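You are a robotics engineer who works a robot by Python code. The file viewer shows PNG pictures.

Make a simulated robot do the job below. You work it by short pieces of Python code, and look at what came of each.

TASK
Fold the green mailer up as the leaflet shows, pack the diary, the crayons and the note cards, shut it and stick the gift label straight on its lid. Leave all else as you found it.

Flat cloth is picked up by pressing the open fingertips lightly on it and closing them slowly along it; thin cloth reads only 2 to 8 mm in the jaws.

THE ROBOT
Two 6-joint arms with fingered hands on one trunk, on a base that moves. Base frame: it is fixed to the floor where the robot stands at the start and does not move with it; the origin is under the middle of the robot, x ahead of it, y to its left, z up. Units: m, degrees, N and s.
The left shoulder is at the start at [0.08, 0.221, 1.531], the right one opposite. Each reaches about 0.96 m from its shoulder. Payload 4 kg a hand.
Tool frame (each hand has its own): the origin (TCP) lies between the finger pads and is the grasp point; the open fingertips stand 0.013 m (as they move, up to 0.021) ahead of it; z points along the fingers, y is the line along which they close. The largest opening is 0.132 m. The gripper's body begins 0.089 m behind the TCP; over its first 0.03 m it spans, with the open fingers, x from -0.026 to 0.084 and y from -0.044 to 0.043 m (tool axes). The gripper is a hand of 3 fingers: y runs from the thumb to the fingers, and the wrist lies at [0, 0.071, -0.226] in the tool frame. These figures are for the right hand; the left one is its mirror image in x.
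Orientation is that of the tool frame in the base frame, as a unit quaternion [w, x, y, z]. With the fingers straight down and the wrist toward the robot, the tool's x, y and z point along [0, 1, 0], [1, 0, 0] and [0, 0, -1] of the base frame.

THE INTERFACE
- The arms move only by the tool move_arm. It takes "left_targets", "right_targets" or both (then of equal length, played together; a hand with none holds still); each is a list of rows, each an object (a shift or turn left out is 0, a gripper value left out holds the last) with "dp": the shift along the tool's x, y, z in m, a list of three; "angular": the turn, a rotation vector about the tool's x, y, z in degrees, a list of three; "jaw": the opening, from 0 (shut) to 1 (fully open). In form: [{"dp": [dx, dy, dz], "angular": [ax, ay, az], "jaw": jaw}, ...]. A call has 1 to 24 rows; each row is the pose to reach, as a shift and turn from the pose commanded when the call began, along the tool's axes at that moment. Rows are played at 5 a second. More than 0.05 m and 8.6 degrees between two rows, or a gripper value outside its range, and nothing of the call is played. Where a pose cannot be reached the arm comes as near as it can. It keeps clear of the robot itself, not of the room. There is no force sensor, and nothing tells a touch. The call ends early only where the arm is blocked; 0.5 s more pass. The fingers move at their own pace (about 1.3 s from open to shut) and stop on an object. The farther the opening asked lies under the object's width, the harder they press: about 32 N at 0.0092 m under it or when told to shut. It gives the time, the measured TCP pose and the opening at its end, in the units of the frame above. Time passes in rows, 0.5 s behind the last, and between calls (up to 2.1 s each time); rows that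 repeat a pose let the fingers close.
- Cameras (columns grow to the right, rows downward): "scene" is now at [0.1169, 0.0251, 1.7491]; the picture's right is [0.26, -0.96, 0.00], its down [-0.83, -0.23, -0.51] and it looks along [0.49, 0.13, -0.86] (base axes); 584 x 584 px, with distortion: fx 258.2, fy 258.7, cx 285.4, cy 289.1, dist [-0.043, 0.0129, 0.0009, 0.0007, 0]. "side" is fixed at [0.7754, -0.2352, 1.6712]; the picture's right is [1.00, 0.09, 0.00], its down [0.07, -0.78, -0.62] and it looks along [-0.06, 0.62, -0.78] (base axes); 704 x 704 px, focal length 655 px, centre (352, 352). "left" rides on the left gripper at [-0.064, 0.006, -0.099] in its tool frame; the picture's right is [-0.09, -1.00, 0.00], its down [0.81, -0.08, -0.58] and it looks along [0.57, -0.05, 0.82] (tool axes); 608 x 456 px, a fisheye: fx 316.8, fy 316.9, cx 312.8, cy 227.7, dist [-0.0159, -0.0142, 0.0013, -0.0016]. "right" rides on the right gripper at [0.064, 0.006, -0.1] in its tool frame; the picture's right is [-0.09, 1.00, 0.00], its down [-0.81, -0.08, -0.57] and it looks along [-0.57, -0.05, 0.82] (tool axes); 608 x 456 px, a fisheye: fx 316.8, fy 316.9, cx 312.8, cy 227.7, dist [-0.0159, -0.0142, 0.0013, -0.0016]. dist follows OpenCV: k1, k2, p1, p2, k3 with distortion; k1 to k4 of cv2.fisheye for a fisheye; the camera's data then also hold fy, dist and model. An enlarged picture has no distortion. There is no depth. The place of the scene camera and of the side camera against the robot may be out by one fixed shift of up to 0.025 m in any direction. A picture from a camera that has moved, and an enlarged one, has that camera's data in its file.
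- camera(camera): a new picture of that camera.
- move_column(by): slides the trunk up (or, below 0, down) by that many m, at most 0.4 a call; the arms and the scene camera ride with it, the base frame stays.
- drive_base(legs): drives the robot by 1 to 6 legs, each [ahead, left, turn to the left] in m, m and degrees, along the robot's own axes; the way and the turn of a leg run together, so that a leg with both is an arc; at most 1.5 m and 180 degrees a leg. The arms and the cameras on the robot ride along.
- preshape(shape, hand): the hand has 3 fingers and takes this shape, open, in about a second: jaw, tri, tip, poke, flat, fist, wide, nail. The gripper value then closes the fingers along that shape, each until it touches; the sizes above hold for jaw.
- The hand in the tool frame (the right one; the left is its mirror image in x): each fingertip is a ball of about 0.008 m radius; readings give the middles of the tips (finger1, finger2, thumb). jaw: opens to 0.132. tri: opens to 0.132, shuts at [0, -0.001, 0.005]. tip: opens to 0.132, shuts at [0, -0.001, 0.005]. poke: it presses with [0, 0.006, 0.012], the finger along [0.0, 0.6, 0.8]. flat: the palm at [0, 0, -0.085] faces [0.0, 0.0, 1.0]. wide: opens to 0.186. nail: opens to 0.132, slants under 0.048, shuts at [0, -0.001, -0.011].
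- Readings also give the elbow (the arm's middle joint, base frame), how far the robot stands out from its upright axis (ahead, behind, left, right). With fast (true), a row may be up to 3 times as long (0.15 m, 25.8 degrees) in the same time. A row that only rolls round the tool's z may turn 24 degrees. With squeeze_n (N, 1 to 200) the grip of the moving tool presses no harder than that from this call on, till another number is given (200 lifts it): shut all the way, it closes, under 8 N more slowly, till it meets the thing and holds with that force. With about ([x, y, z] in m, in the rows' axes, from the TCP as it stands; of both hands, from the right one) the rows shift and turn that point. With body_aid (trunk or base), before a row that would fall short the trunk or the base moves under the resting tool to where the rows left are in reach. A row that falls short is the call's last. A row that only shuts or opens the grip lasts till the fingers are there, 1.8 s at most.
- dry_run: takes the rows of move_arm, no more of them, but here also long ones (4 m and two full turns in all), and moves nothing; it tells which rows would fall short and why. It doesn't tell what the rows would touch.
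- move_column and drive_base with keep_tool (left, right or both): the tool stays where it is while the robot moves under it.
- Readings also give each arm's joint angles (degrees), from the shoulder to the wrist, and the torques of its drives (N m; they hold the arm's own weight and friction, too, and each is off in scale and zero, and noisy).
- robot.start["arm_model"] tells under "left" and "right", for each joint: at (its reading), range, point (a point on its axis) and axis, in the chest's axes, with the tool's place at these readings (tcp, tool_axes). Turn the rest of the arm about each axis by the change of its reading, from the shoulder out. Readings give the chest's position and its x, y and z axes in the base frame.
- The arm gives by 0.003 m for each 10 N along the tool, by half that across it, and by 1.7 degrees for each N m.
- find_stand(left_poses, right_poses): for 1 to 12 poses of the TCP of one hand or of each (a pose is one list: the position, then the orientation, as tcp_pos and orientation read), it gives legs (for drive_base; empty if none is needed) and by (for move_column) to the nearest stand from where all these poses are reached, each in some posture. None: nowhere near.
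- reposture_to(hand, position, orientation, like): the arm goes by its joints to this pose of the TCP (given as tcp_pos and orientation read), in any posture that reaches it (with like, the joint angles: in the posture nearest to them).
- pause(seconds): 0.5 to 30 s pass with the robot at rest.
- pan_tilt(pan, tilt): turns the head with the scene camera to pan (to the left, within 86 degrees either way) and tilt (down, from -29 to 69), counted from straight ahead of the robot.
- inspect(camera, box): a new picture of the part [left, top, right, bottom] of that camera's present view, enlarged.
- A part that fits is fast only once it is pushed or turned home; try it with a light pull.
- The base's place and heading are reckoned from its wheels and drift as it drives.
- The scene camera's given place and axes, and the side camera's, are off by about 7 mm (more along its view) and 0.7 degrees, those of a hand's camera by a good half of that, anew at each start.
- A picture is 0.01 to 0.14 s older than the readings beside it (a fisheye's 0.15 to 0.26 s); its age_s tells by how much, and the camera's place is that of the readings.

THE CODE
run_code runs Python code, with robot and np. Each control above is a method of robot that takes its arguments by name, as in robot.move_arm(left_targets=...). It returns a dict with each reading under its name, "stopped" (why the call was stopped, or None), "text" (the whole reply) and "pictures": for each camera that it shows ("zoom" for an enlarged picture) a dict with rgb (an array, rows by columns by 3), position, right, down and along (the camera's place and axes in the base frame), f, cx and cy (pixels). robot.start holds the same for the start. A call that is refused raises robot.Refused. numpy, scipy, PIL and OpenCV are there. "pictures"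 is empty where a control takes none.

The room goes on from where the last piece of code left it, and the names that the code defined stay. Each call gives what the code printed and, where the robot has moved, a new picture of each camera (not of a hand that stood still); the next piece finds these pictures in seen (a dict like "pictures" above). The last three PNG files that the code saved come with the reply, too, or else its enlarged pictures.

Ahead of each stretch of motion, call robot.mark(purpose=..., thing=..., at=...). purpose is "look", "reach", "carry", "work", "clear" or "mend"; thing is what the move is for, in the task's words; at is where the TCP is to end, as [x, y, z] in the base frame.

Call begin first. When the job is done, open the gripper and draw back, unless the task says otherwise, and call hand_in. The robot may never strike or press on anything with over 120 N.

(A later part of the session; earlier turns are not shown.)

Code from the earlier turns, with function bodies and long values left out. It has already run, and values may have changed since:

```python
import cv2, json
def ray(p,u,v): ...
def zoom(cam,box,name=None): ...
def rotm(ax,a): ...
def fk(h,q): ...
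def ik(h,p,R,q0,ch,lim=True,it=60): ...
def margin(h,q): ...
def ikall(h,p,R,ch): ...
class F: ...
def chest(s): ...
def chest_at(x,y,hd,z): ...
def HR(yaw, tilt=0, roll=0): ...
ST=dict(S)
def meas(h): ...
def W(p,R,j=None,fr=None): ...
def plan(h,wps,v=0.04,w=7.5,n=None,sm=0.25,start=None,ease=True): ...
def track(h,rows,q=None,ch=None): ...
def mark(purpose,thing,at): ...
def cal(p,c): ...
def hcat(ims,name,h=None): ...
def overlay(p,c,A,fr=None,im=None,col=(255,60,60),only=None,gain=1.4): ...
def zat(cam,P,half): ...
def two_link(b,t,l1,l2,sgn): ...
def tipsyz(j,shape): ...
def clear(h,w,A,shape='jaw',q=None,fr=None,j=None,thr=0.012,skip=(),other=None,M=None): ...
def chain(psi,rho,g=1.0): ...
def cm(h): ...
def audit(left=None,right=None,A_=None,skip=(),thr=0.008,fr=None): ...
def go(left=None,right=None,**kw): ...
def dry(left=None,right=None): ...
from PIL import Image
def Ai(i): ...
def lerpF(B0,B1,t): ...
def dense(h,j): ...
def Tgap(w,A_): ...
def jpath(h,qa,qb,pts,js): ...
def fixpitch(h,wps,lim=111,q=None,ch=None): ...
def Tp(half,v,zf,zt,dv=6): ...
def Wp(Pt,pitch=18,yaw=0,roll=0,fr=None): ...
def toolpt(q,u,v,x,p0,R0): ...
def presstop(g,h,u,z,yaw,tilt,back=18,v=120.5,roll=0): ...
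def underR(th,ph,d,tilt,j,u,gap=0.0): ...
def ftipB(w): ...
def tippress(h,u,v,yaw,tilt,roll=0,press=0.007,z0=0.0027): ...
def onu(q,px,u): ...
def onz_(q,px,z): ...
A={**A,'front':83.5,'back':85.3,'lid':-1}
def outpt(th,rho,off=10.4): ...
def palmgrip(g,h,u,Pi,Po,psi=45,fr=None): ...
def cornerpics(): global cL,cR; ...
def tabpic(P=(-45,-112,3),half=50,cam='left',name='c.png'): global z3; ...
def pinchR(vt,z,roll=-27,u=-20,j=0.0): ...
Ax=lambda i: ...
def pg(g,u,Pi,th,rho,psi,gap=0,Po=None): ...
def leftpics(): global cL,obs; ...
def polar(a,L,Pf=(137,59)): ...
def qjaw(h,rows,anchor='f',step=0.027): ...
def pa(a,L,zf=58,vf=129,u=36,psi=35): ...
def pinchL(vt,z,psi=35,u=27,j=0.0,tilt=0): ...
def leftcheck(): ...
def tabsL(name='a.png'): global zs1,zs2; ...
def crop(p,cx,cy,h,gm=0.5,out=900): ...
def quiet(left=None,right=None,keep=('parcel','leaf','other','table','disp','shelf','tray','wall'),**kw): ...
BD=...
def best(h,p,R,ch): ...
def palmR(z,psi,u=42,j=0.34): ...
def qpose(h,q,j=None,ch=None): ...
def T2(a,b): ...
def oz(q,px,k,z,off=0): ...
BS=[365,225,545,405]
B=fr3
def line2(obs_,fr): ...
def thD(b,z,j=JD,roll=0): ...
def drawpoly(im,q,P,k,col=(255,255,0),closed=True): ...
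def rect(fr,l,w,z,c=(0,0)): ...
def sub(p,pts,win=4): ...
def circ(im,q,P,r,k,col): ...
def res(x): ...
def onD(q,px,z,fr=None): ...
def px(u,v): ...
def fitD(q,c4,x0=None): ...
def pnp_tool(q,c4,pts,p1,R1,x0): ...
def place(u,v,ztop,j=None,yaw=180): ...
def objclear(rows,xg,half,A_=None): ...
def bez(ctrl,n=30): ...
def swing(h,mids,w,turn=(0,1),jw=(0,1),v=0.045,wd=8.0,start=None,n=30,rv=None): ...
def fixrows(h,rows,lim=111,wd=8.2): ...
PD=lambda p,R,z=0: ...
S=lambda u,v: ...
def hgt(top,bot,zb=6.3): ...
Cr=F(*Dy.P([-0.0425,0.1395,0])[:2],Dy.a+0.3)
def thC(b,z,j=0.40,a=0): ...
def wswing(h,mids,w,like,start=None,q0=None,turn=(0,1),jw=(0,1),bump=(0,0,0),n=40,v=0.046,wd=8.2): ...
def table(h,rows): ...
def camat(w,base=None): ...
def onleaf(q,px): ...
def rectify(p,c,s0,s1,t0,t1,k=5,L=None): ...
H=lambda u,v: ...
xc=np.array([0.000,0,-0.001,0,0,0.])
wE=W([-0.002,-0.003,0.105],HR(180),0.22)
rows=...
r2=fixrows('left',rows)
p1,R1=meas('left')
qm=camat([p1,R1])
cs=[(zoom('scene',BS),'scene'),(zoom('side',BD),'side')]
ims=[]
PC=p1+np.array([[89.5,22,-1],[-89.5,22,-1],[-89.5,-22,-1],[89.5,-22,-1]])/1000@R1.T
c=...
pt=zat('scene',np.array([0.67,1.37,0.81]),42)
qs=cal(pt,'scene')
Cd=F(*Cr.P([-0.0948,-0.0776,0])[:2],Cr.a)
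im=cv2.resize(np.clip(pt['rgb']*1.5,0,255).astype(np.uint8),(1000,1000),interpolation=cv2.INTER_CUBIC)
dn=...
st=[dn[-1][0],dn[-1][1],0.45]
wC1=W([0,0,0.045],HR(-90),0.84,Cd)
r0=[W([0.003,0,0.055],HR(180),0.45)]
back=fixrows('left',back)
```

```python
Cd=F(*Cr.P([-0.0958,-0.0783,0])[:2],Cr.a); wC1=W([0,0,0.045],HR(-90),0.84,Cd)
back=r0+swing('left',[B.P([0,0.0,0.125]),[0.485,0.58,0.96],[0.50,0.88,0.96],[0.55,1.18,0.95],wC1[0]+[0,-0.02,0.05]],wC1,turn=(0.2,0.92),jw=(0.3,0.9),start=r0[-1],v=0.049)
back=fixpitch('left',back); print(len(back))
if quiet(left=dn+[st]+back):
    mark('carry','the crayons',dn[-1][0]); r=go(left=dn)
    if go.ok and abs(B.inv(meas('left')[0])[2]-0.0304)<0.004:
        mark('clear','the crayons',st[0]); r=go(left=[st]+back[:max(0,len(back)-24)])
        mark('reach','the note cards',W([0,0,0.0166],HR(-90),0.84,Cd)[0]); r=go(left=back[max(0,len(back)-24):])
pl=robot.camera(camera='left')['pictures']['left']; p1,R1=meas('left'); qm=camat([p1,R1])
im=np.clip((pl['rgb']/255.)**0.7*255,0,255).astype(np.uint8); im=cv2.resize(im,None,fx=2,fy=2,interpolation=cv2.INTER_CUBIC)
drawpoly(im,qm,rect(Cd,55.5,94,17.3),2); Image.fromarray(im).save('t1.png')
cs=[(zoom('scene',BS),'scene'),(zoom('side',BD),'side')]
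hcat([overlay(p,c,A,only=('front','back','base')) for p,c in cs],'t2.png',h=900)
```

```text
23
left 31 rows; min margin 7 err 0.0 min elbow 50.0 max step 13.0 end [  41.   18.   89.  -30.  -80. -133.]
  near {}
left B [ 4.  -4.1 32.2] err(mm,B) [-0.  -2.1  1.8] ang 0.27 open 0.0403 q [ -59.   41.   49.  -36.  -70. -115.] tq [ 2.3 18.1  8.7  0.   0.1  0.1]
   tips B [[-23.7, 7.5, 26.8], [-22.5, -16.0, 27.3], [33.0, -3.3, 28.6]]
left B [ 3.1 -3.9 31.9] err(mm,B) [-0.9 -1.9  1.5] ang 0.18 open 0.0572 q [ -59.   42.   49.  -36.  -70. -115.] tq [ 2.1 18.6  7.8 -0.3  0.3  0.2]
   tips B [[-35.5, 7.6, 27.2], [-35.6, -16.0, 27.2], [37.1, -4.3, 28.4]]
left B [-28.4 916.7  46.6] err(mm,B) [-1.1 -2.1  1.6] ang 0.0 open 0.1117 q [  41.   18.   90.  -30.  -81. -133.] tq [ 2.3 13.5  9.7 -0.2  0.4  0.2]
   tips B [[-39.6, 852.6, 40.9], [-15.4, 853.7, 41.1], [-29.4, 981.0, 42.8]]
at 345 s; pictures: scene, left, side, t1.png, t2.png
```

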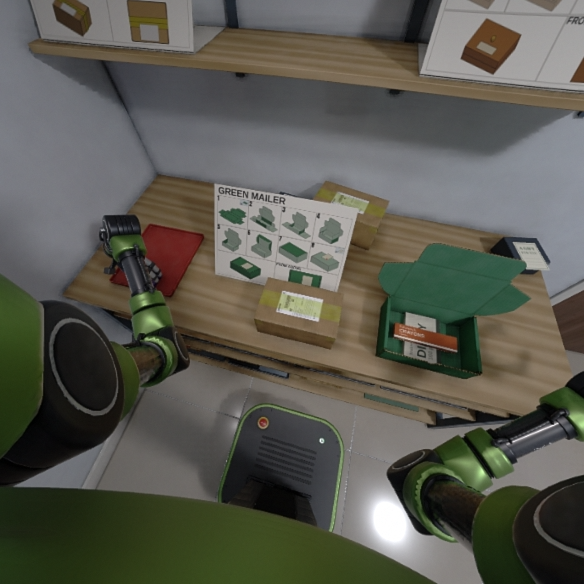

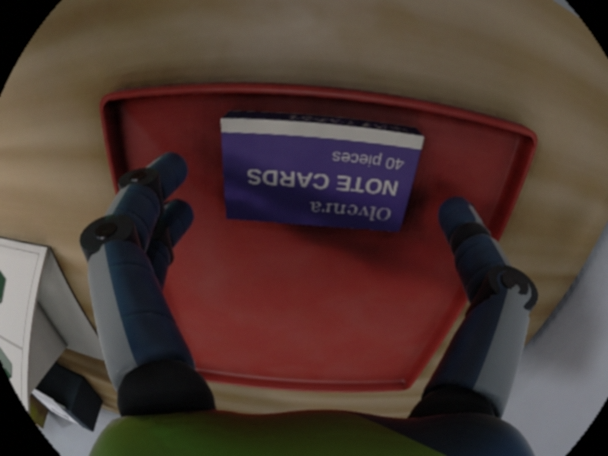

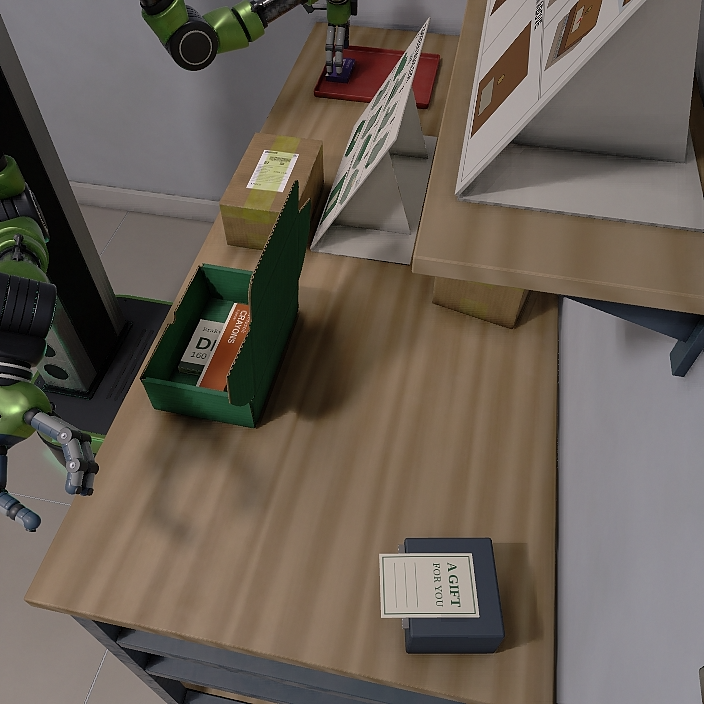

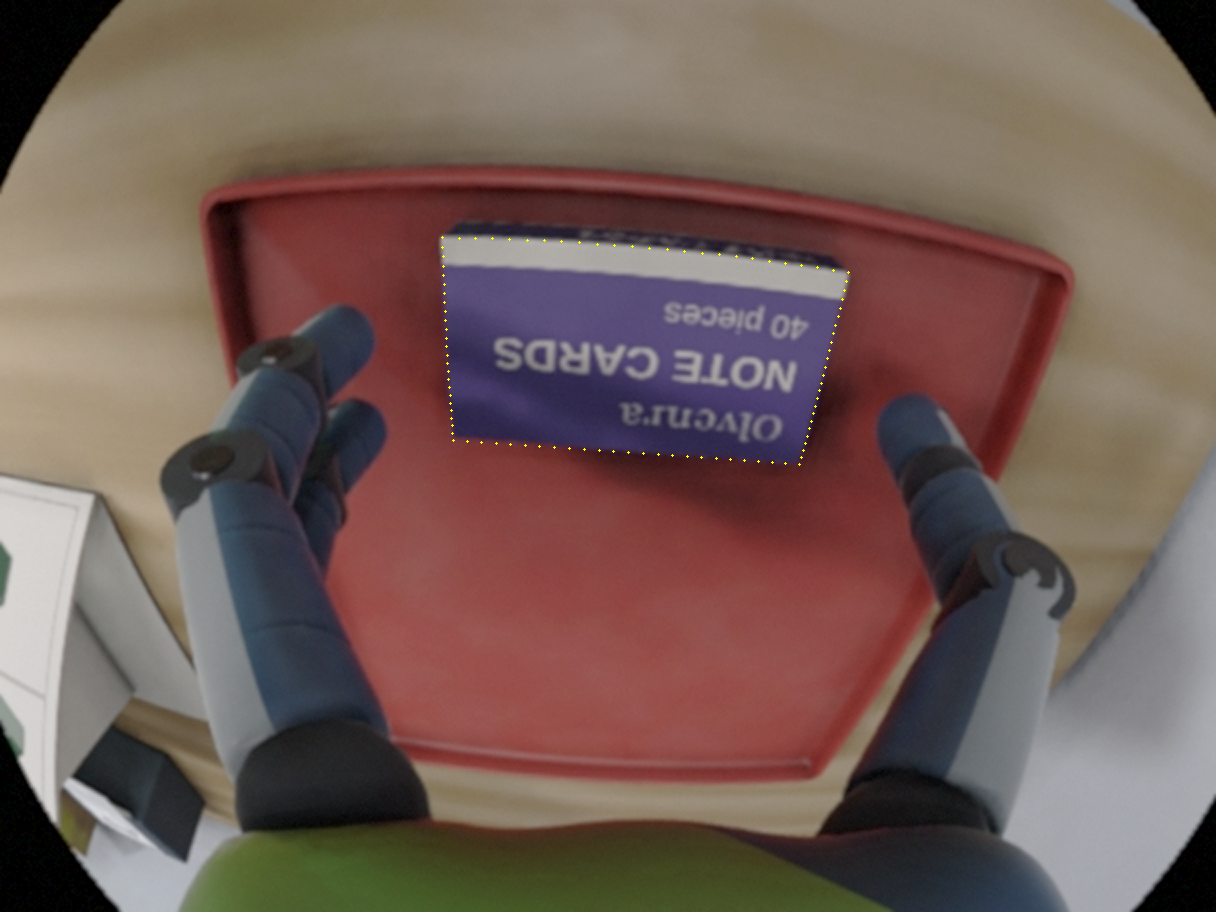

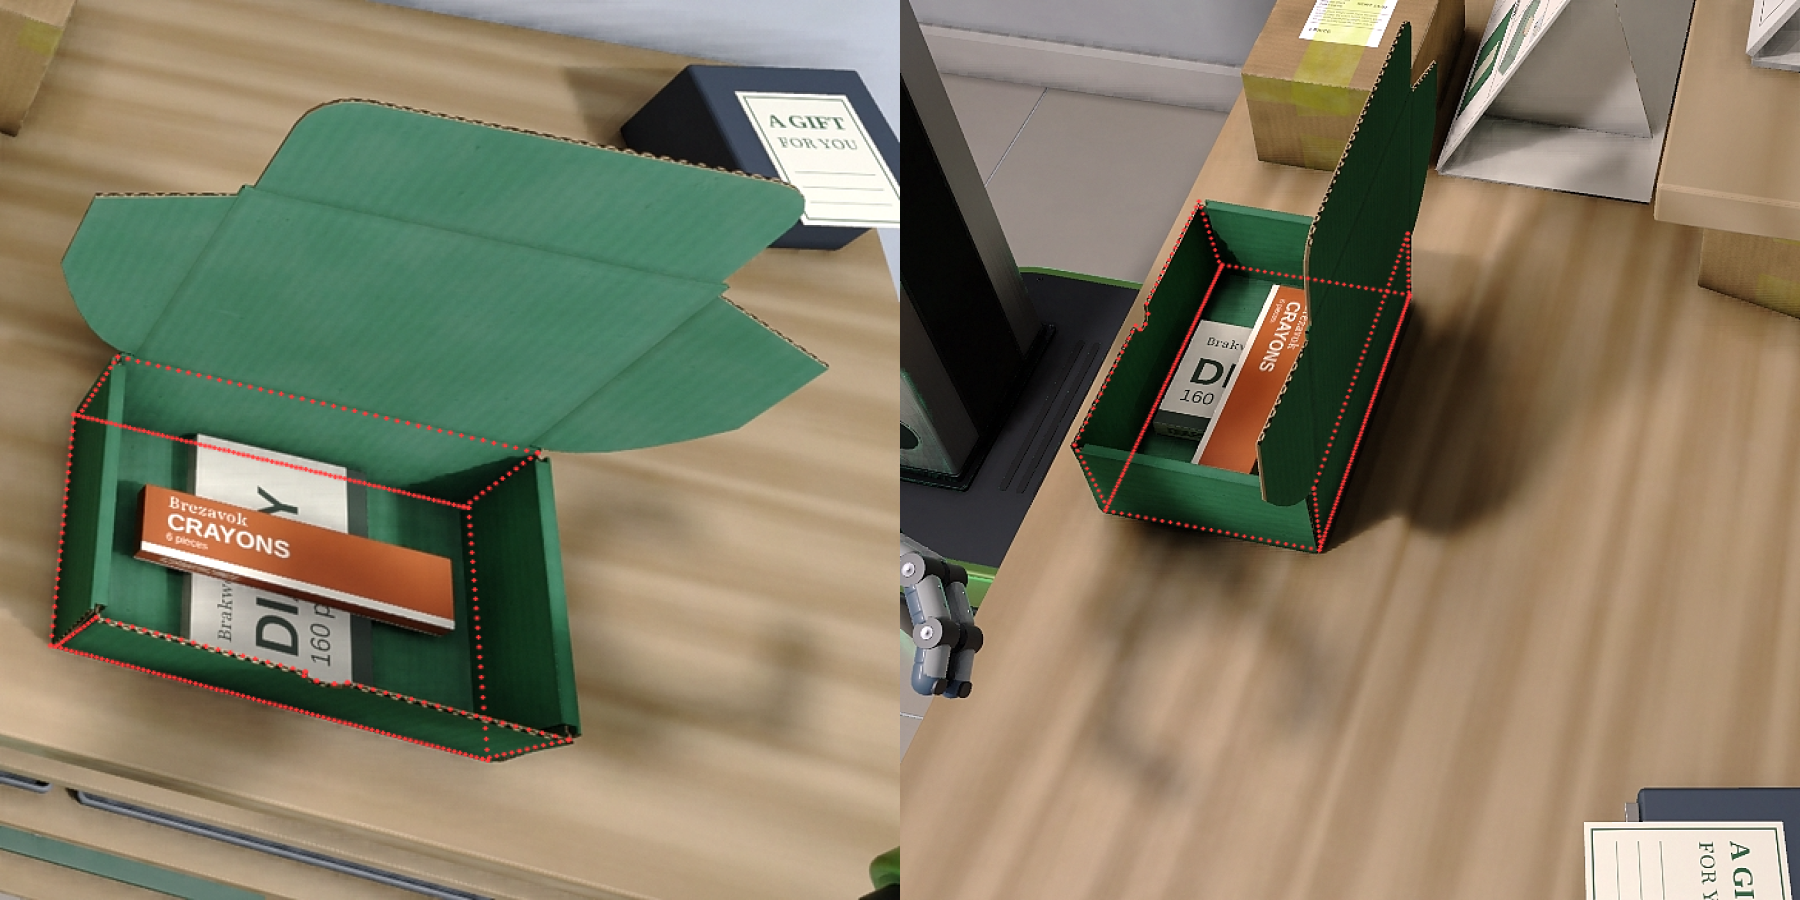

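```python
g=[W([0.0005,0.001,z/1000],HR(-90),j_,Cd) for z,j_ in ((32,0.84),(22,0.81),(17.2,0.81),(16.4,0.81))]
g=g[:2]+[g[3]]
st=[g[-1][0],g[-1][1],0.58]
wE=W([-0.001,0.0,0.10],HR(180),0.58)
r0=[[st[0]+[0,0,0.008],st[1],0.58],[st[0]+[0,0,0.024],st[1],0.58]]
cr=r0+swing('left',[st[0]+[-0.005,-0.02,0.085],[0.535,1.15,0.96],[0.50,0.88,0.96],[0.485,0.56,0.955]],wE,turn=(0.05,0.8),start=r0[-1],v=0.049)
cr=fixpitch('left',cr); print(len(cr)); objclear(cr,xc,(28,47,7))
for j_ in (0.7,0.8): print(clear('left',W([0.0,0,0.0455],HR(180),j_),A,'jaw',j=j_,thr=0.02))
if quiet(left=g+[st]+cr):
    mark('reach','the note cards',st[0]); r=go(left=g); r=go(left=[st],squeeze_n=14); print(ST['left_fingertips'])
    pl=robot.camera(camera='left')['pictures']['left']
    if 0.088<ST['left_opening']<0.097:
        mark('carry','the note cards',B.P([0,0,0.0455])); r=go(left=cr)
p1,R1=meas('left'); cs=[(zoom('scene',BS),'scene'),(zoom('side',BD),'side')]
hcat([overlay(p,c,A,only=('front','back','base')) for p,c in cs],'t2.png',h=900); Image.fromarray(pl['rgb']).save('t1.png')
```

```text
23
  load near: {'parcel': (29, 16), 'front': (36, 20), 'earFL': (42, 19), 'sideL': (40, 19), 'topL': (40, 19), 'innerL': (40, 19), 'lid': (38, 22), 'back': (39, 22)}
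{'fing/front': 19, 'ttip/back': 18, 'thumb/back': 16, 'thumb/lid': 15}
{'fing/front': 15, 'ftip/front': 14, 'ttip/back': 12, 'thumb/back': 13, 'thumb/lid': 14}
left 27 rows; min margin 9 err 0.0 min elbow 62.0 max step 14.0 end [ -59.   40.   62.  -34.  -81. -122.]
  near {'l:ttip/table': (3, 2), 'l:ftip/table': (3, 2)}
left B [-25.2 920.6  17.6] err(mm,B) [1.6 0.8 1.2] ang 0.11 open 0.1054 q [  41.   17.   86.  -30.  -76. -130.] tq [ 1.1 14.7  9.2 -0.1  0.2  0.2]
   tips B [[-36.6, 860.7, 11.2], [-12.4, 860.5, 12.9], [-26.4, 982.4, 13.9]]
left B [-25.  920.6  17.7] err(mm,B) [1.8 0.8 1.3] ang 0.0 open 0.0893 q [  41.   17.   86.  -30.  -76. -130.] tq [ 2.2 14.6  9.8 -0.1  0.2  0.1]
   tips B [[-36.3, 867.9, 12.6], [-11.7, 867.8, 12.0], [-25.9, 973.6, 14.5]]
[[-0.0122, 0.0525, 0.0051], [0.0124, 0.0531, 0.0057], [0.0001, -0.053, 0.0032]]
left B [-1.7 -3.2 98.6] err(mm,B) [-0.7 -3.2 -1.4] ang 0.24 open 0.0889 q [ -59.   41.   62.  -34.  -80. -122.] tq [ 2.3 20.4  9.7 -0.1  0.1  0.1]
   tips B [[-54.2, 9.0, 93.4], [-54.7, -15.6, 92.7], [51.3, -3.2, 95.5]]
at 353 s; pictures: scene, left, side, t2.png, t1.png
```

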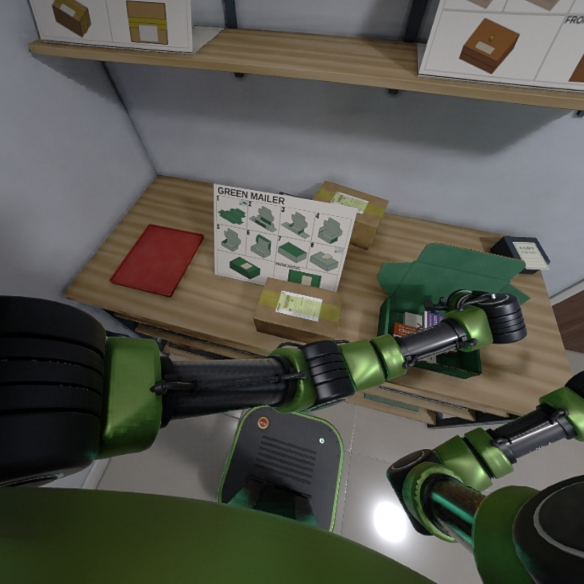

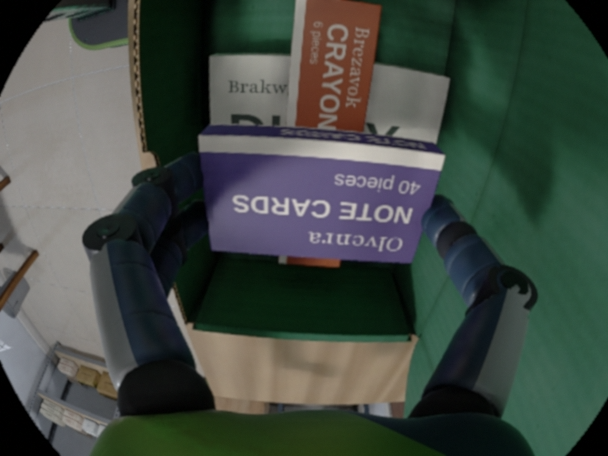

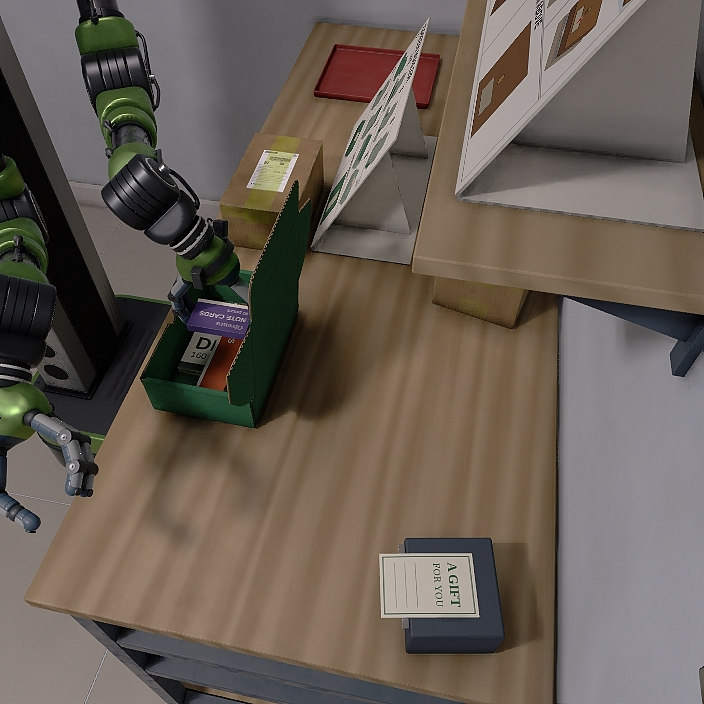

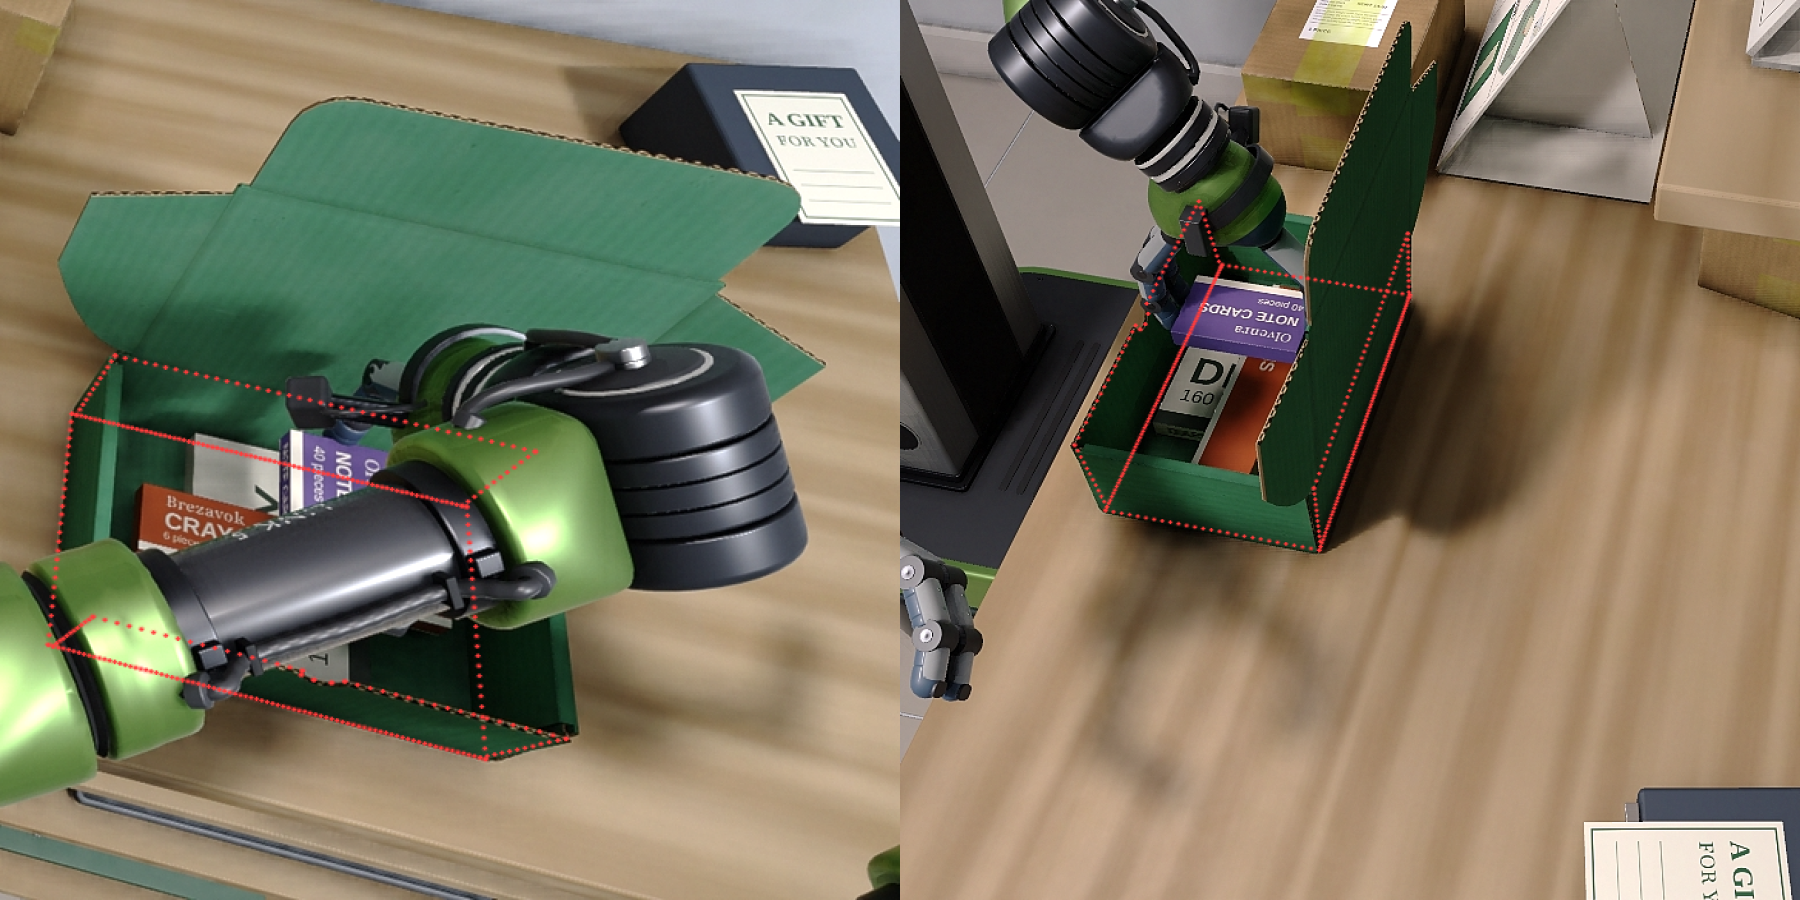

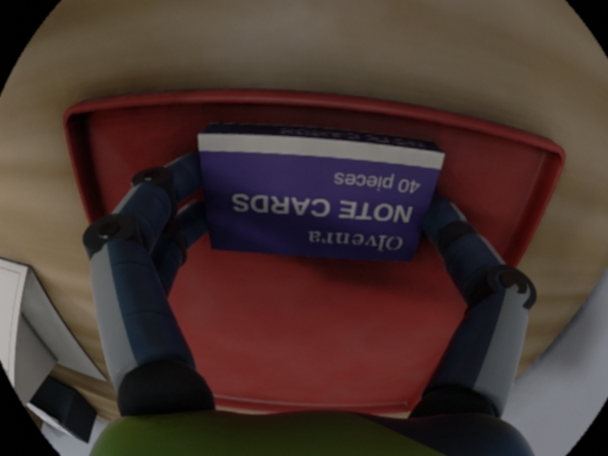

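```python
dn=[W([u_/1000,0.0,z/1000],HR(180),0.58) for u_,z in ((1,86),(2.5,68),(3,55),(3,48),(3,45))]
if quiet(left=dn):
    mark('carry','the note cards',dn[-1][0]); r=go(left=dn)
print(robot.start['arm_model']['left'] if 0 else ''); print(ST['stands out'],ST['robot x, y, heading'])
```

```text
left 5 rows; min margin 36 err 0.0 min elbow 54.0 max step 3.0 end [ -59.   40.   54.  -35.  -73. -118.]
  near {}
left B [ 4.9 -1.4 48.1] err(mm,B) [ 1.9 -1.4  3.1] ang 0.14 open 0.0889 q [ -59.   41.   53.  -35.  -73. -117.] tq [ 2.9 18.   7.5  0.   0.1  0.2]
   tips B [[-47.6, 10.7, 42.9], [-48.2, -13.9, 42.3], [57.9, -1.4, 45.0]]
[0.549, 0.29, 0.32, 0.726] [0.0779, 0.7715, -6.1]
at 354 s; pictures: scene, left, side
```

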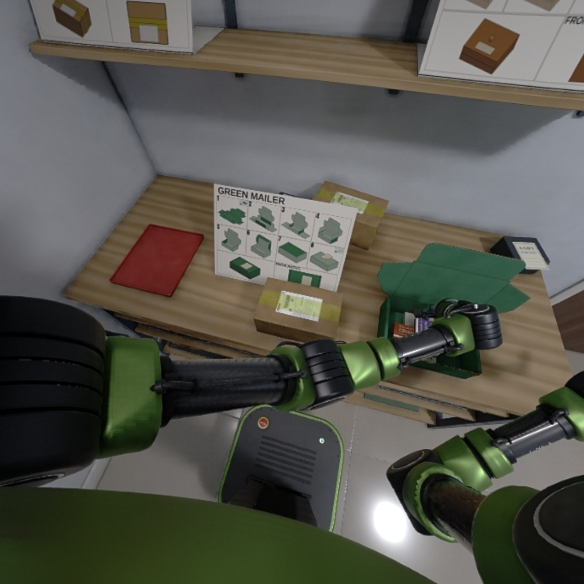

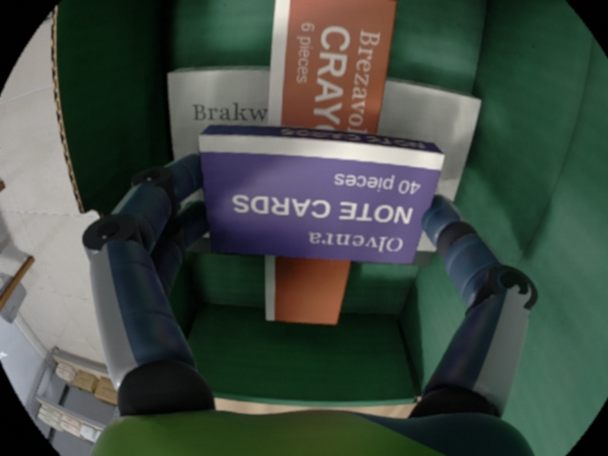

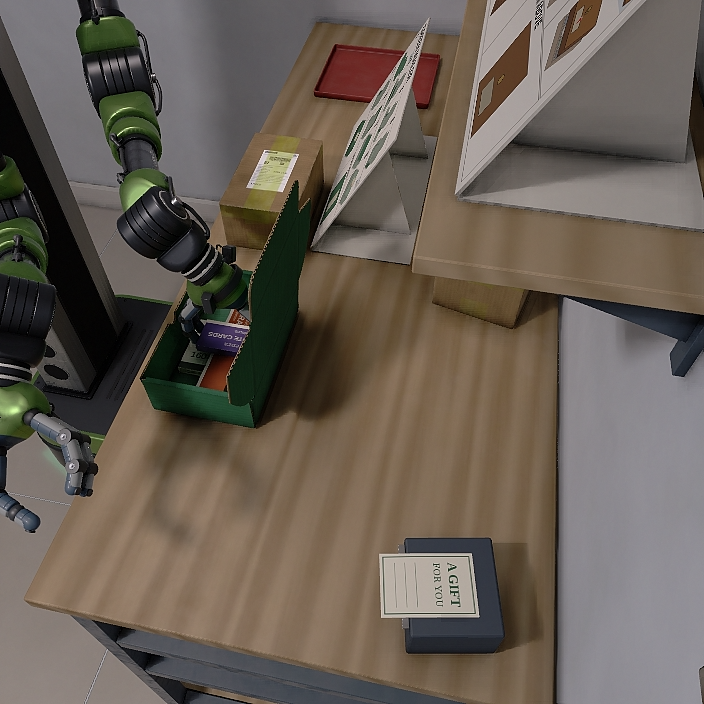

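```python
def lidfr(th,back=87.0):
    b=np.radians(back); Hh=np.array([81.5+75.5*np.cos(b),0,1.4+75.5*np.sin(b)]); t=np.radians(th)
    return Hh,np.array([-np.sin(t),0,np.cos(t)]),np.array([-np.cos(t),0,-np.sin(t)])
def wingpose(h,phi,th,s=110,d=43,beta=45,dl=0,j=0.0,back=87.0,ret=0,off=0):
    g=1 if h=='left' else -1; Hh,es,en=lidfr(th,back); ev=np.array([0,g,0.]); f=np.radians(phi); b=np.radians(beta)
    ed=np.cos(f)*ev+np.sin(f)*en; ew=-np.sin(f)*ev+np.cos(f)*en
    y=-ew; z=-(np.cos(b)*ed+np.sin(b)*es); k=np.radians(dl); y,z=np.cos(k)*y-np.sin(k)*z,np.cos(k)*z+np.sin(k)*y
    R=np.c_[np.cross(y,z),y,z]; P=Hh+115.2*ev+s*es+d*ed-ew*off
    return W((P-z*(4.5+ret))/1000,R,j)
def AA(th,phi=0,psi=0,back=87,phiR=None): return {**A,'back':back,'lid':th+90-back,'wingL':phi,'wingR':phi if phiR is None else phiR,'tuck':psi}
def standat(D,v,z,hd=-6.1):
    p=B.P([-D,v,0]); return chest_at(p[0],p[1],hd,z)
import itertools
res_=[]
for D,z,beta,dl in itertools.product((0.52,0.57,0.62),(1.35,1.45,1.55),(35,45,55),(10,20)):
    ch=standat(D,0,z); w0=wingpose('left',0,-5,beta=beta,dl=dl); q=best('left',w0[0],w0[1],ch)
    if q is None: continue
    tr=[wingpose('left',f,-5,beta=beta,dl=dl*(1-f/95)-8*f/95) for f in np.linspace(0,95,7)]+[wingpose('left',92,t,beta=beta,dl=-8) for t in (10,25,42)]
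    T=track('left',tr,q=q,ch=ch); res_.append((round(min(margin('left',x) for x,e in T)),round(min(x[3] for x,e in T)),round(max(e for x,e in T),4),D,z,beta,dl,T[0][0].round(0)[[0,1,3,4,5,6]].tolist(),T[6][0].round(0)[[0,1,3,4,5,6]].tolist(),T[-1][0].round(0)[[0,1,3,4,5,6]].tolist()))
for r_ in sorted(res_,reverse=True)[:20]: print(r_)
```

```text
(4, 43, np.float64(0.0), 0.57, 1.55, 55, 20, [7.0, 38.0, 43.0, 31.0, -110.0, -9.0], [-3.0, 6.0, 90.0, 48.0, -69.0, 78.0], [-3.0, -10.0, 72.0, 107.0, -47.0, -21.0])
(-63, 44, np.float64(0.0), 0.52, 1.55, 35, 20, [13.0, 31.0, 44.0, -134.0, 115.0, 163.0], [-5.0, -10.0, 99.0, -124.0, 51.0, 235.0], [-5.0, -8.0, 53.0, -49.0, 63.0, 118.0])
(-75, 30, np.float64(0.0), 0.57, 1.55, 45, 20, [10.0, 42.0, 30.0, -142.0, 107.0, 163.0], [-4.0, 2.0, 92.0, -129.0, 60.0, 247.0], [-4.0, -7.0, 61.0, -59.0, 53.0, 137.0])
at 354 s; pictures: none, as the robot has not moved
```

```python
import matplotlib; matplotlib.use('Agg'); import matplotlib.pyplot as plt
def chain(j):
    tt,ft=tipsyz(j,'jaw'); tb=np.array([-0.029,-0.092]); fb=np.array([0.029,-0.093])
    tp=two_link(tb,tt,0.050,0.056,-1); L=np.linalg.norm(ft-fb); l2=np.interp(L,[0.082,0.099,0.108],[0.052,0.058,0.063]); fp=two_link(fb,ft,0.049,l2,1); fd=two_link(fp,ft,0.032,0.028,1) if l2<0.059 else (fp+ft)/2
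    return np.array([tb,tp,tt])*1000,np.array([fb,fp,fd,ft])*1000
for j in (0,0.4,0.6,0.7,0.85,1): 
    t,f=chain(j); print(j,t.round(0).tolist(),f.round(0).tolist(),'slants',[round(np.degrees(np.arctan2(a[0]-b[0],b[1]-a[1]))) for a,b in zip(f,f[1:])])
# measure the near finger's joints in stored hand pictures (plane x=-0.012-0.010: joint caps on the camera side)
def toolpt(u,v,x):
    q=camat([np.zeros(3),np.eye(3)]); o,d=ray(q,u,v); return ((o+d*(x-o[0])/d[0])*1000).round(1)
print('j.40 PIP',toolpt(*H(322,558),-0.0235),'DIP',toolpt(*H(470,434),-0.0215),'tip',toolpt(*H(585,430),-0.012))
print('j.84 PIP',toolpt(211/2,461/2,-0.0235),'DIP',toolpt(275/2,353/2,-0.0215),'tip',toolpt(338/2,343/2,-0.012))
print('j.68 PIP',toolpt(104,230,-0.0235),'DIP',toolpt(149,176,-0.0215))
print('j.40 thumb IP',toolpt(*H(1240,690),-0.012),'j.84',toolpt(1022/2,562/2,-0.012))
```

```text
Traceback (most recent call last):
  File "code287", line 1, in <module>
    import matplotlib; matplotlib.use('Agg'); import matplotlib.pyplot as plt
    ^^^^^^^^^^^^^^^^^
ModuleNotFoundError: No module named 'matplotlib'
at 354 s; pictures: none, as the robot has not moved
```

```python
def chain(j):
    tt,ft=tipsyz(j,'jaw'); tb=np.array([-0.029,-0.092]); fb=np.array([0.029,-0.093])
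    tp=two_link(tb,tt,0.050,0.056,-1); L=np.linalg.norm(ft-fb); l2=np.interp(L,[0.082,0.099,0.108],[0.052,0.058,0.063]); fp=two_link(fb,ft,0.049,l2,1); fd=two_link(fp,ft,0.032,0.028,1) if l2<0.059 else (fp+ft)/2
    return np.array([tb,tp,tt])*1000,np.array([fb,fp,fd,ft])*1000
for j in (0,0.4,0.6,0.68,0.84,1): 
    t,f=chain(j); print(j,t.round(0).tolist(),f.round(0).tolist(),'slants',[round(np.degrees(np.arctan2(a[0]-b[0],b[1]-a[1]))) for a,b in zip(f,f[1:])])
def toolpt(u,v,x):
    q=camat([np.zeros(3),np.eye(3)]); o,d=ray(q,u,v); return ((o+d*(x-o[0])/d[0])*1000).round(1)
print('j.40 PIP',toolpt(*H(322,558),-0.0235),'DIP',toolpt(*H(470,434),-0.0215),'tip',toolpt(*H(585,430),-0.012))
print('j.84 PIP',toolpt(211/2,461/2,-0.0235),'DIP',toolpt(275/2,353/2,-0.0215),'tip',toolpt(338/2,343/2,-0.012))
print('j.68 PIP',toolpt(104,230,-0.0235),'DIP',toolpt(149,176,-0.0215))
print('j.40 thumb IP',toolpt(*H(1240,690),-0.012),'j.84',toolpt(1022/2,562/2,-0.012))
```

```text
0 [[-29.0, -92.0], [-39.0, -43.0], [-9.0, 4.0]] [[29.0, -93.0], [39.0, -45.0], [28.0, -15.0], [8.0, 5.0]] slants [-11, 20, 44]
0.4 [[-29.0, -92.0], [-54.0, -49.0], [-35.0, 4.0]] [[29.0, -93.0], [52.0, -50.0], [50.0, -18.0], [34.0, 5.0]] slants [-28, 3, 35]
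0.6 [[-29.0, -92.0], [-58.0, -51.0], [-48.0, 4.0]] [[29.0, -93.0], [57.0, -53.0], [59.0, -21.0], [48.0, 5.0]] slants [-35, -3, 23]
0.68 [[-29.0, -92.0], [-59.0, -52.0], [-54.0, 4.0]] [[29.0, -93.0], [58.0, -54.0], [56.0, -24.0], [53.0, 5.0]] slants [-37, 5, 5]
0.84 [[-29.0, -92.0], [-59.0, -52.0], [-64.0, 4.0]] [[29.0, -93.0], [61.0, -56.0], [62.0, -25.0], [63.0, 5.0]] slants [-40, -3, -3]
1 [[-29.0, -92.0], [-53.0, -48.0], [-75.0, 4.0]] [[29.0, -93.0], [62.0, -57.0], [68.0, -26.0], [74.0, 5.0]] slants [-42, -11, -11]
j.40 PIP [-23.5  49.2 -50.5] DIP [-21.5  44.1 -18.1] tip [-12.   33.5   4.1]
j.84 PIP [-23.5  54.5 -54.4] DIP [-21.5  62.1 -21.3] tip [-12.   61.1   2.3]
j.68 PIP [-23.5  55.1 -54.3] DIP [-21.5  57.7 -20.8]
j.40 thumb IP [-12.  -52.6 -49.1] j.84 [-12.  -57.7 -51.5]
at 354 s; pictures: none, as the robot has not moved
```

```python
JH=0.6
def hookpose(h,phi,th,al,beta=30,sc=110,yc=45.7,zc=-15,back=87.0,out=0,ret=0,j=JH,bw=None):
    g=1 if h=='left' else -1; Hh,es,en=lidfr(th,back); ev=np.array([0,g,0.]); f=np.radians(phi); b=np.radians(beta); a=np.radians(al)
    ed=np.cos(f)*ev+np.sin(f)*en; ew=-np.sin(f)*ev+np.cos(f)*en
    y=np.cos(a)*ev-np.sin(a)*en; z0=-np.cos(a)*en-np.sin(a)*ev; z=np.cos(b)*z0-np.sin(b)*es
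    R=np.c_[np.cross(y,z),y,z]; E=Hh+115.2*ev+sc*es+66*ed-1.4*ew*min(1,phi/15)
    return W((E-R@np.array([0,yc,zc])+ev*out-z*ret)/1000,R,j)
def alf(phi):
    n=66*np.sin(np.radians(min(phi,58))); a=np.degrees(np.arctan2(19*np.cos(np.radians(30)),94)+np.arcsin((11.7-n)/np.hypot(94,19*np.cos(np.radians(30)))))
    return a if phi<=66 else a+(-3-a)*(phi-66)/30
print([(f,round(alf(f),1)) for f in (0,10,20,40,58,70,85,96)])
def dirR(h,head,pitch,roll=0):
    # hand pointing along heading (box frame), pitched down; camera on top, fingers outside
    g=1 if h=='left' else -1; a=np.radians(head); p=np.radians(pitch)
    z=np.array([np.cos(a)*np.cos(p),np.sin(a)*np.cos(p),-np.sin(p)]); y=g*np.array([-np.sin(a),np.cos(a),0])
    return np.c_[np.cross(y,z),y,z]@rotm([0,0,1],np.radians(roll))
def seqs():
    L={}
    for h in('left','right'):
        L[h]=[hookpose(h,0,-5,alf(0),out=8,ret=50)]+[hookpose(h,f,-5,alf(f)) for f in (0,20,40,58,80,96)]+[hookpose(h,96,t,-3,beta=max(30,t)) for t in (10,30,45)]
    L['left']+=[W([-0.12,0.05,0.17],dirR('left',-10,0),0),W([-0.075,0,0.26],dirR('left',-15,0),0),W([-0.09,0,0.18],dirR('left',-15,5),0),W([-0.082,0,0.105],dirR('left',-15,15),0),W([-0.06,0,0.10],dirR('left',-15,50),0)]
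    L['right']+=[W([-0.07,-0.16,0.16],dirR('right',20,20),0),W([0.04,-0.02,0.16],dirR('right',45,45),0),W([0.025,-0.0,0.10],dirR('right',45,50),0)]
    return L
L=seqs(); res_=[]
for D,v_,z in itertools.product((0.50,0.55,0.60,0.65),(0,-0.06),(1.25,1.35,1.45)):
    ch=standat(D,v_,z); o=[]
    for h in L:
        g=1 if h=='left' else -1; bestT=None
        for q in ikall(h,L[h][0][0],L[h][0][1],ch):
            T=track(h,L[h],q=q,ch=ch); m=min(margin(h,x) for x,e in T)-1e4*max(e for x,e in T)
            if bestT is None or m>bestT[0]: bestT=(m,T)
        o.append(None if bestT is None else (round(bestT[0]),round(min(x[3] for x,e in bestT[1])),round(max(x[3] for x,e in bestT[1])),round(min(abs(x[5]) for x,e in bestT[1])),bestT[1][1][0].round(0)[[0,1,3,4,5,6]].astype(int).tolist()))
    print(D,v_,z,o)
```

```text
[(0, np.float64(17.0)), (10, np.float64(10.1)), (20, np.float64(3.4)), (40, np.float64(-8.9)), (58, np.float64(-17.7)), (70, np.float64(-15.7)), (85, np.float64(-8.4)), (96, np.float64(-3.0))]
0.5 0 1.25 [(-4, 127, 151, 10, [5, 9, 128, 58, -95, 75]), (0, 119, 147, 11, [7, 9, 128, 58, -95, 75])]
0.5 0 1.35 [(10, 109, 137, 10, [5, 0, 119, 58, -85, 61]), (9, 109, 132, 10, [7, 0, 119, 58, -86, 60])]
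0.5 0 1.45 [(1, 87, 120, 20, [5, -3, 106, 60, -76, 46]), (3, 88, 117, 21, [7, -4, 106, 60, -77, 46])]
0.5 -0.06 1.25 [(-7, 126, 154, 26, [14, 10, 126, -116, 100, -108]), (-2, 116, 148, 9, [-3, 8, 129, 52, -90, 79])]
0.5 -0.06 1.35 [(8, 110, 139, 26, [14, 2, 117, 63, -92, 56]), (13, 106, 134, 4, [-3, 0, 120, 53, -79, 65])]
0.5 -0.06 1.45 [(24, 89, 122, 32, [14, -2, 104, 63, -84, 41]), (-57, 84, 117, 16, [-3, -4, 107, 57, -69, 51])]
0.55 0 1.25 [(1, 119, 146, 16, [4, 15, 119, 57, -93, 73]), (3, 110, 141, 17, [6, 15, 119, 58, -93, 73])]
0.55 0 1.35 [(14, 104, 133, 14, [4, 8, 110, 58, -84, 60]), (10, 100, 127, 15, [6, 7, 111, 58, -85, 59])]
0.55 0 1.45 [(15, 82, 116, 23, [4, 4, 97, 60, -75, 45]), (17, 83, 111, 23, [6, 4, 98, 60, -76, 45])]
0.55 -0.06 1.25 [(-1, 117, 148, 29, [13, 16, 117, -117, 98, -110]), (4, 107, 142, 10, [-2, 15, 120, 52, -88, 77])]
0.55 -0.06 1.35 [(12, 106, 135, 28, [13, 9, 108, 62, -90, 56]), (6, 97, 129, 3, [-2, 7, 111, 53, -78, 64])]
0.55 -0.06 1.45 [(26, 84, 118, 33, [13, 5, 95, 63, -82, 41]), (-55, 80, 112, 18, [-2, 3, 98, 57, -69, 50])]
0.6 0 1.25 [(8, 109, 139, 21, [4, 21, 109, 57, -90, 71]), (4, 100, 134, 21, [5, 21, 110, 57, -91, 71])]
0.6 0 1.35 [(20, 99, 127, 18, [4, 15, 100, 58, -82, 58]), (11, 90, 121, 19, [6, 14, 101, 58, -83, 58])]
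0.6 0 1.45 [(23, 77, 111, 25, [4, 12, 87, 61, -74, 44]), (19, 74, 105, 25, [6, 11, 88, 61, -75, 44])]
0.6 -0.06 1.25 [(5, 107, 142, 32, [11, 23, 107, 62, -95, 67]), (9, 97, 136, 14, [-2, 21, 110, 52, -87, 74])]
0.6 -0.06 1.35 [(18, 99, 129, 30, [11, 16, 99, 61, -88, 54]), (17, 87, 123, 8, [-2, 14, 101, 54, -77, 62])]
0.6 -0.06 1.45 [(29, 79, 113, 34, [11, 13, 86, 63, -80, 40]), (4, 71, 107, 19, [-2, 11, 89, 58, -68, 48])]
0.65 0 1.25 [(15, 98, 132, 24, [4, 28, 98, 57, -88, 67]), (6, 88, 127, 24, [5, 28, 99, 57, -89, 67])]
0.65 0 1.35 [(26, 90, 121, 21, [3, 22, 90, 58, -80, 55]), (13, 78, 115, 21, [5, 22, 91, 58, -81, 55])]
0.65 0 1.45 [(27, 69, 105, 27, [3, 20, 76, 61, -72, 41]), (21, 60, 99, 27, [5, 19, 77, 61, -73, 41])]
0.65 -0.06 1.25 [(13, 97, 134, 33, [10, 29, 97, 61, -92, 64]), (11, 85, 128, 17, [-2, 27, 99, 53, -84, 71])]
0.65 -0.06 1.35 [(24, 88, 123, 31, [10, 23, 88, 61, -85, 51]), (18, 75, 116, 12, [-2, 21, 91, 55, -76, 59])]
0.65 -0.06 1.45 [(31, 71, 107, 35, [10, 21, 74, 63, -78, 37]), (12, 57, 100, 21, [-2, 19, 77, 59, -67, 45])]
at 354 s; pictures: none, as the robot has not moved
```

```python
pl=robot.camera(camera='left')['pictures']['left']
print({k:v['range'] for k,v in enumerate(robot.start['arm_model']['left']['joints'])} if 'joints' in robot.start['arm_model']['left'] else robot.start['arm_model']['left'])
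# wooden legs seen behind the robot when the diary hung over the box
wD=place(-2,0,108,yaw=90); qD=camat(wD)
for p_ in [(303,382),(364,381),(250,392),(530,400),(590,420)]:
    o,d=ray(qD,*p_); print(p_,(o+d*(0-o[2])/d[2]).round(2),d.round(2))
ch=standat(0.62,0,1.354); print(ch[0])
L=seqs()
for h in L:
    q=ik(h,L[h][0][0],L[h][0][1],[4,15,0,100,58,-82,58],ch,lim=False)[0]
    for w,(x,e) in zip(L[h],track(h,L[h],q=q,ch=ch)): print(h[0],(B.inv(w[0])*1000).round(0),x.round(0)[[0,1,3,4,5,6]],round(margin(h,x)),(ch[0]+ch[1]@fk(h,x)[2][3]).round(2) if 1 else '')
```

```text
{'at': [51.18, 34.78, 0.0, 54.12, -32.76, -112.77, -57.59], 'range': [[-107.0, 107.0], [-66.0, 124.0], [0.0, 0.0], [2.0, 147.0], [-164.0, 164.0], [-115.0, 115.0], [-172.0, 172.0]], 'point': [[0.0749, 0.2181, 0.1044], [0.0752, 0.2182, 0.0007], [0.1157, 0.2684, -0.0914], [0.2298, 0.4097, -0.2848], [0.298, 0.4944, -0.3245], [0.4438, 0.6756, -0.3282], [0.3991, 0.6757, -0.3821]], 'axis': [[-0.0031, -0.0017, 1.0], [0.7791, -0.6269, 0.0014], [0.0, 0.0, 0.0], [0.7791, -0.6269, 0.0014], [-0.6268, -0.779, 0.0159], [0.6503, -0.5343, -0.54], [0.6383, -0.0011, 0.7698]], 'slides': [False, False, False, False, False, False, False], 'tcp': [0.3744, 0.676, -0.5542], 'tool_axes': [[-0.0008, 1.0, 0.0021], [1.0, 0.0008, 0.0059], [0.0059, 0.0021, -1.0]]}
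(303, 382) [-1.1  0.5  0. ] [-0.85  0.04 -0.52]
(364, 381) [-1.11  0.13  0.  ] [-0.84 -0.14 -0.52]
(250, 392) [-1.26  0.85  0.  ] [-0.85  0.2  -0.48]
(530, 400) [-2.02 -1.67  0.  ] [-0.74 -0.6  -0.29]
(590, 420) [-5.03 -5.61  0.  ] [-0.67 -0.73 -0.12]
[-0.09774126  0.49011736  1.351     ]
l [ 54. 154. 208.] [  7.  14. 106.  59. -87.  61.] 28 [0.24 0.7  1.02]
l [ 93. 134. 179.] [  4.  17.  96.  58. -81.  56.] 34 [0.26 0.69 1.01]
l [ 83. 131. 180.] [ -2.  12. 104.  46. -69.  69.] 43 [0.23 0.67 1.01]
l [ 73. 124. 181.] [ -9.  10. 107.  29. -60.  85.] 40 [0.21 0.64 1.01]
l [ 66. 112. 181.] [-15.   9. 108.  14. -56.  99.] 39 [0.2  0.62 1.01]
l [ 51.  86. 183.] [-15.   8. 110.  21. -58.  93.] 37 [0.19 0.63 1.  ]
l [ 44.  65. 183.] [-14.   8. 111.  29. -61.  85.] 36 [0.19 0.63 1.  ]
l [ 18.  65. 169.] [-17.  -3. 111.  36. -40.  69.] 36 [0.12 0.65 0.97]
l [ -9.  65. 140.] [-19. -10. 100.  92. -19.  -0.] 47 [0.08 0.66 0.94]
l [-22.  65. 110.] [-19. -11.  96. 108. -20. -17.] 51 [0.07 0.67 0.93]
l [-120.   50.  170.] [-18. -25. 117.  87. -33.   4.] 30 [-0.01  0.71  0.96]
l [-75.   0. 260.] [-21. -14. 124.  64. -40.  33.] 23 [0.06 0.67 0.98]
l [-90.  -0. 180.] [-22. -17. 117.  70. -36.  25.] 30 [0.04 0.68 0.96]
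l [-82.   0. 105.] [-21. -15. 109.  66. -38.  31.] 38 [0.05 0.68 0.95]
l [-60.  -0. 100.] [-19.   1. 111.  40. -75.  81.] 36 [0.15 0.63 0.98]
r [  54. -154.  208.] [  8.  13. 107.  59. -88.  60.] 27 [0.18 0.2  1.02]
r [  93. -134.  179.] [  5.  17.  97.  58. -82.  56.] 33 [0.21 0.21 1.01]
r [  83. -131.  180.] [ -0.  12. 104.  46. -70.  69.] 43 [0.18 0.24 1.01]
r [  73. -124.  181.] [ -7.   9. 108.  30. -61.  84.] 39 [0.17 0.26 1.  ]
r [  66. -112.  181.] [-13.   9. 109.  15. -56.  98.] 38 [0.16 0.29 1.  ]
r [ 51. -86. 183.] [-14.   7. 111.  21. -59.  93.] 36 [0.15 0.29 1.  ]
r [ 44. -65. 183.] [-13.   7. 112.  30. -62.  85.] 35 [0.15 0.28 1.  ]
r [ 18. -65. 169.] [-15.  -4. 112.  36. -41.  68.] 35 [0.08 0.28 0.97]
r [ -9. -65. 140.] [-17. -11. 101.  92. -20.  -0.] 46 [0.03 0.28 0.94]
r [-22. -65. 110.] [-17. -12.  97. 107. -21. -16.] 50 [0.02 0.27 0.93]
r [ -70. -160.  160.] [ 16. -12. 118.  72. -83.  33.] 29 [0.03 0.23 0.97]
r [ 40. -20. 160.] [  -4.   23.   90.   59. -103.   52.] 12 [0.25 0.25 1.03]
r [ 25.   0. 100.] [ -7.  21.  84.  55. -99.  50.] 16 [0.24 0.26 1.01]
at 354 s; pictures: none, as the robot has not moved
```

```python
c=cm('left'); st=[c[0],c[1],0.80]
pre={h:hookpose(h,0,-5,10,out=22,ret=95) for h in('left','right')}
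for h in pre:
    print(h,(B.inv(pre[h][0])*1000).round(0),[q.round(0)[[0,1,3,4,5,6]].tolist() for q in ikall(h,pre[h][0],pre[h][1],chest(ST)) if margin(h,q)>0])
    q=ik(h,pre[h][0],pre[h][1],[7,14,0,106,59,-87,61],ch,lim=False)[0]
    for t in np.linspace(1,0,6):
        cc=(chest(ST)[0]*(1-t)+ch[0]*t,ch[1]); q,e=ik(h,pre[h][0],pre[h][1],q,cc,lim=False); print('  ',round(t,1),q.round(0)[[0,1,3,4,5,6]],round(margin(h,q)),round(e,4))
```

```text
left [ 23. 170. 233.] [[-46.0, 3.0, 126.0, 11.0, -65.0, 106.0]]
   1.0 [  7.   9. 117.  54. -86.  69.] 29 0.0
   0.8 [ -2.   5. 123.  48. -81.  75.] 24 0.0
   0.6 [-12.   2. 127.  40. -76.  81.] 20 0.0
   0.4 [-23.   0. 129.  31. -71.  89.] 18 0.0
   0.2 [-35.   1. 128.  21. -68.  97.] 19 0.0
   0.0 [-46.   3. 126.  11. -65. 106.] 21 0.0
right [  23. -170.  233.] []
   1.0 [  9.   9. 118.  54. -87.  69.] 28 0.0
   0.8 [ 18.   7. 121.  60. -94.  65.] 21 0.0
   0.6 [  28.    6.  121.   66. -101.   62.] 14 0.0
   0.4 [  39.    8.  120.   71. -108.   59.] 7 0.0
   0.2 [  48.   10.  117.   76. -115.   56.] 0 0.0
   0.0 [  56.   14.  112.   79. -122.   53.] -7 0.0
at 354 s; pictures: none, as the robot has not moved
```

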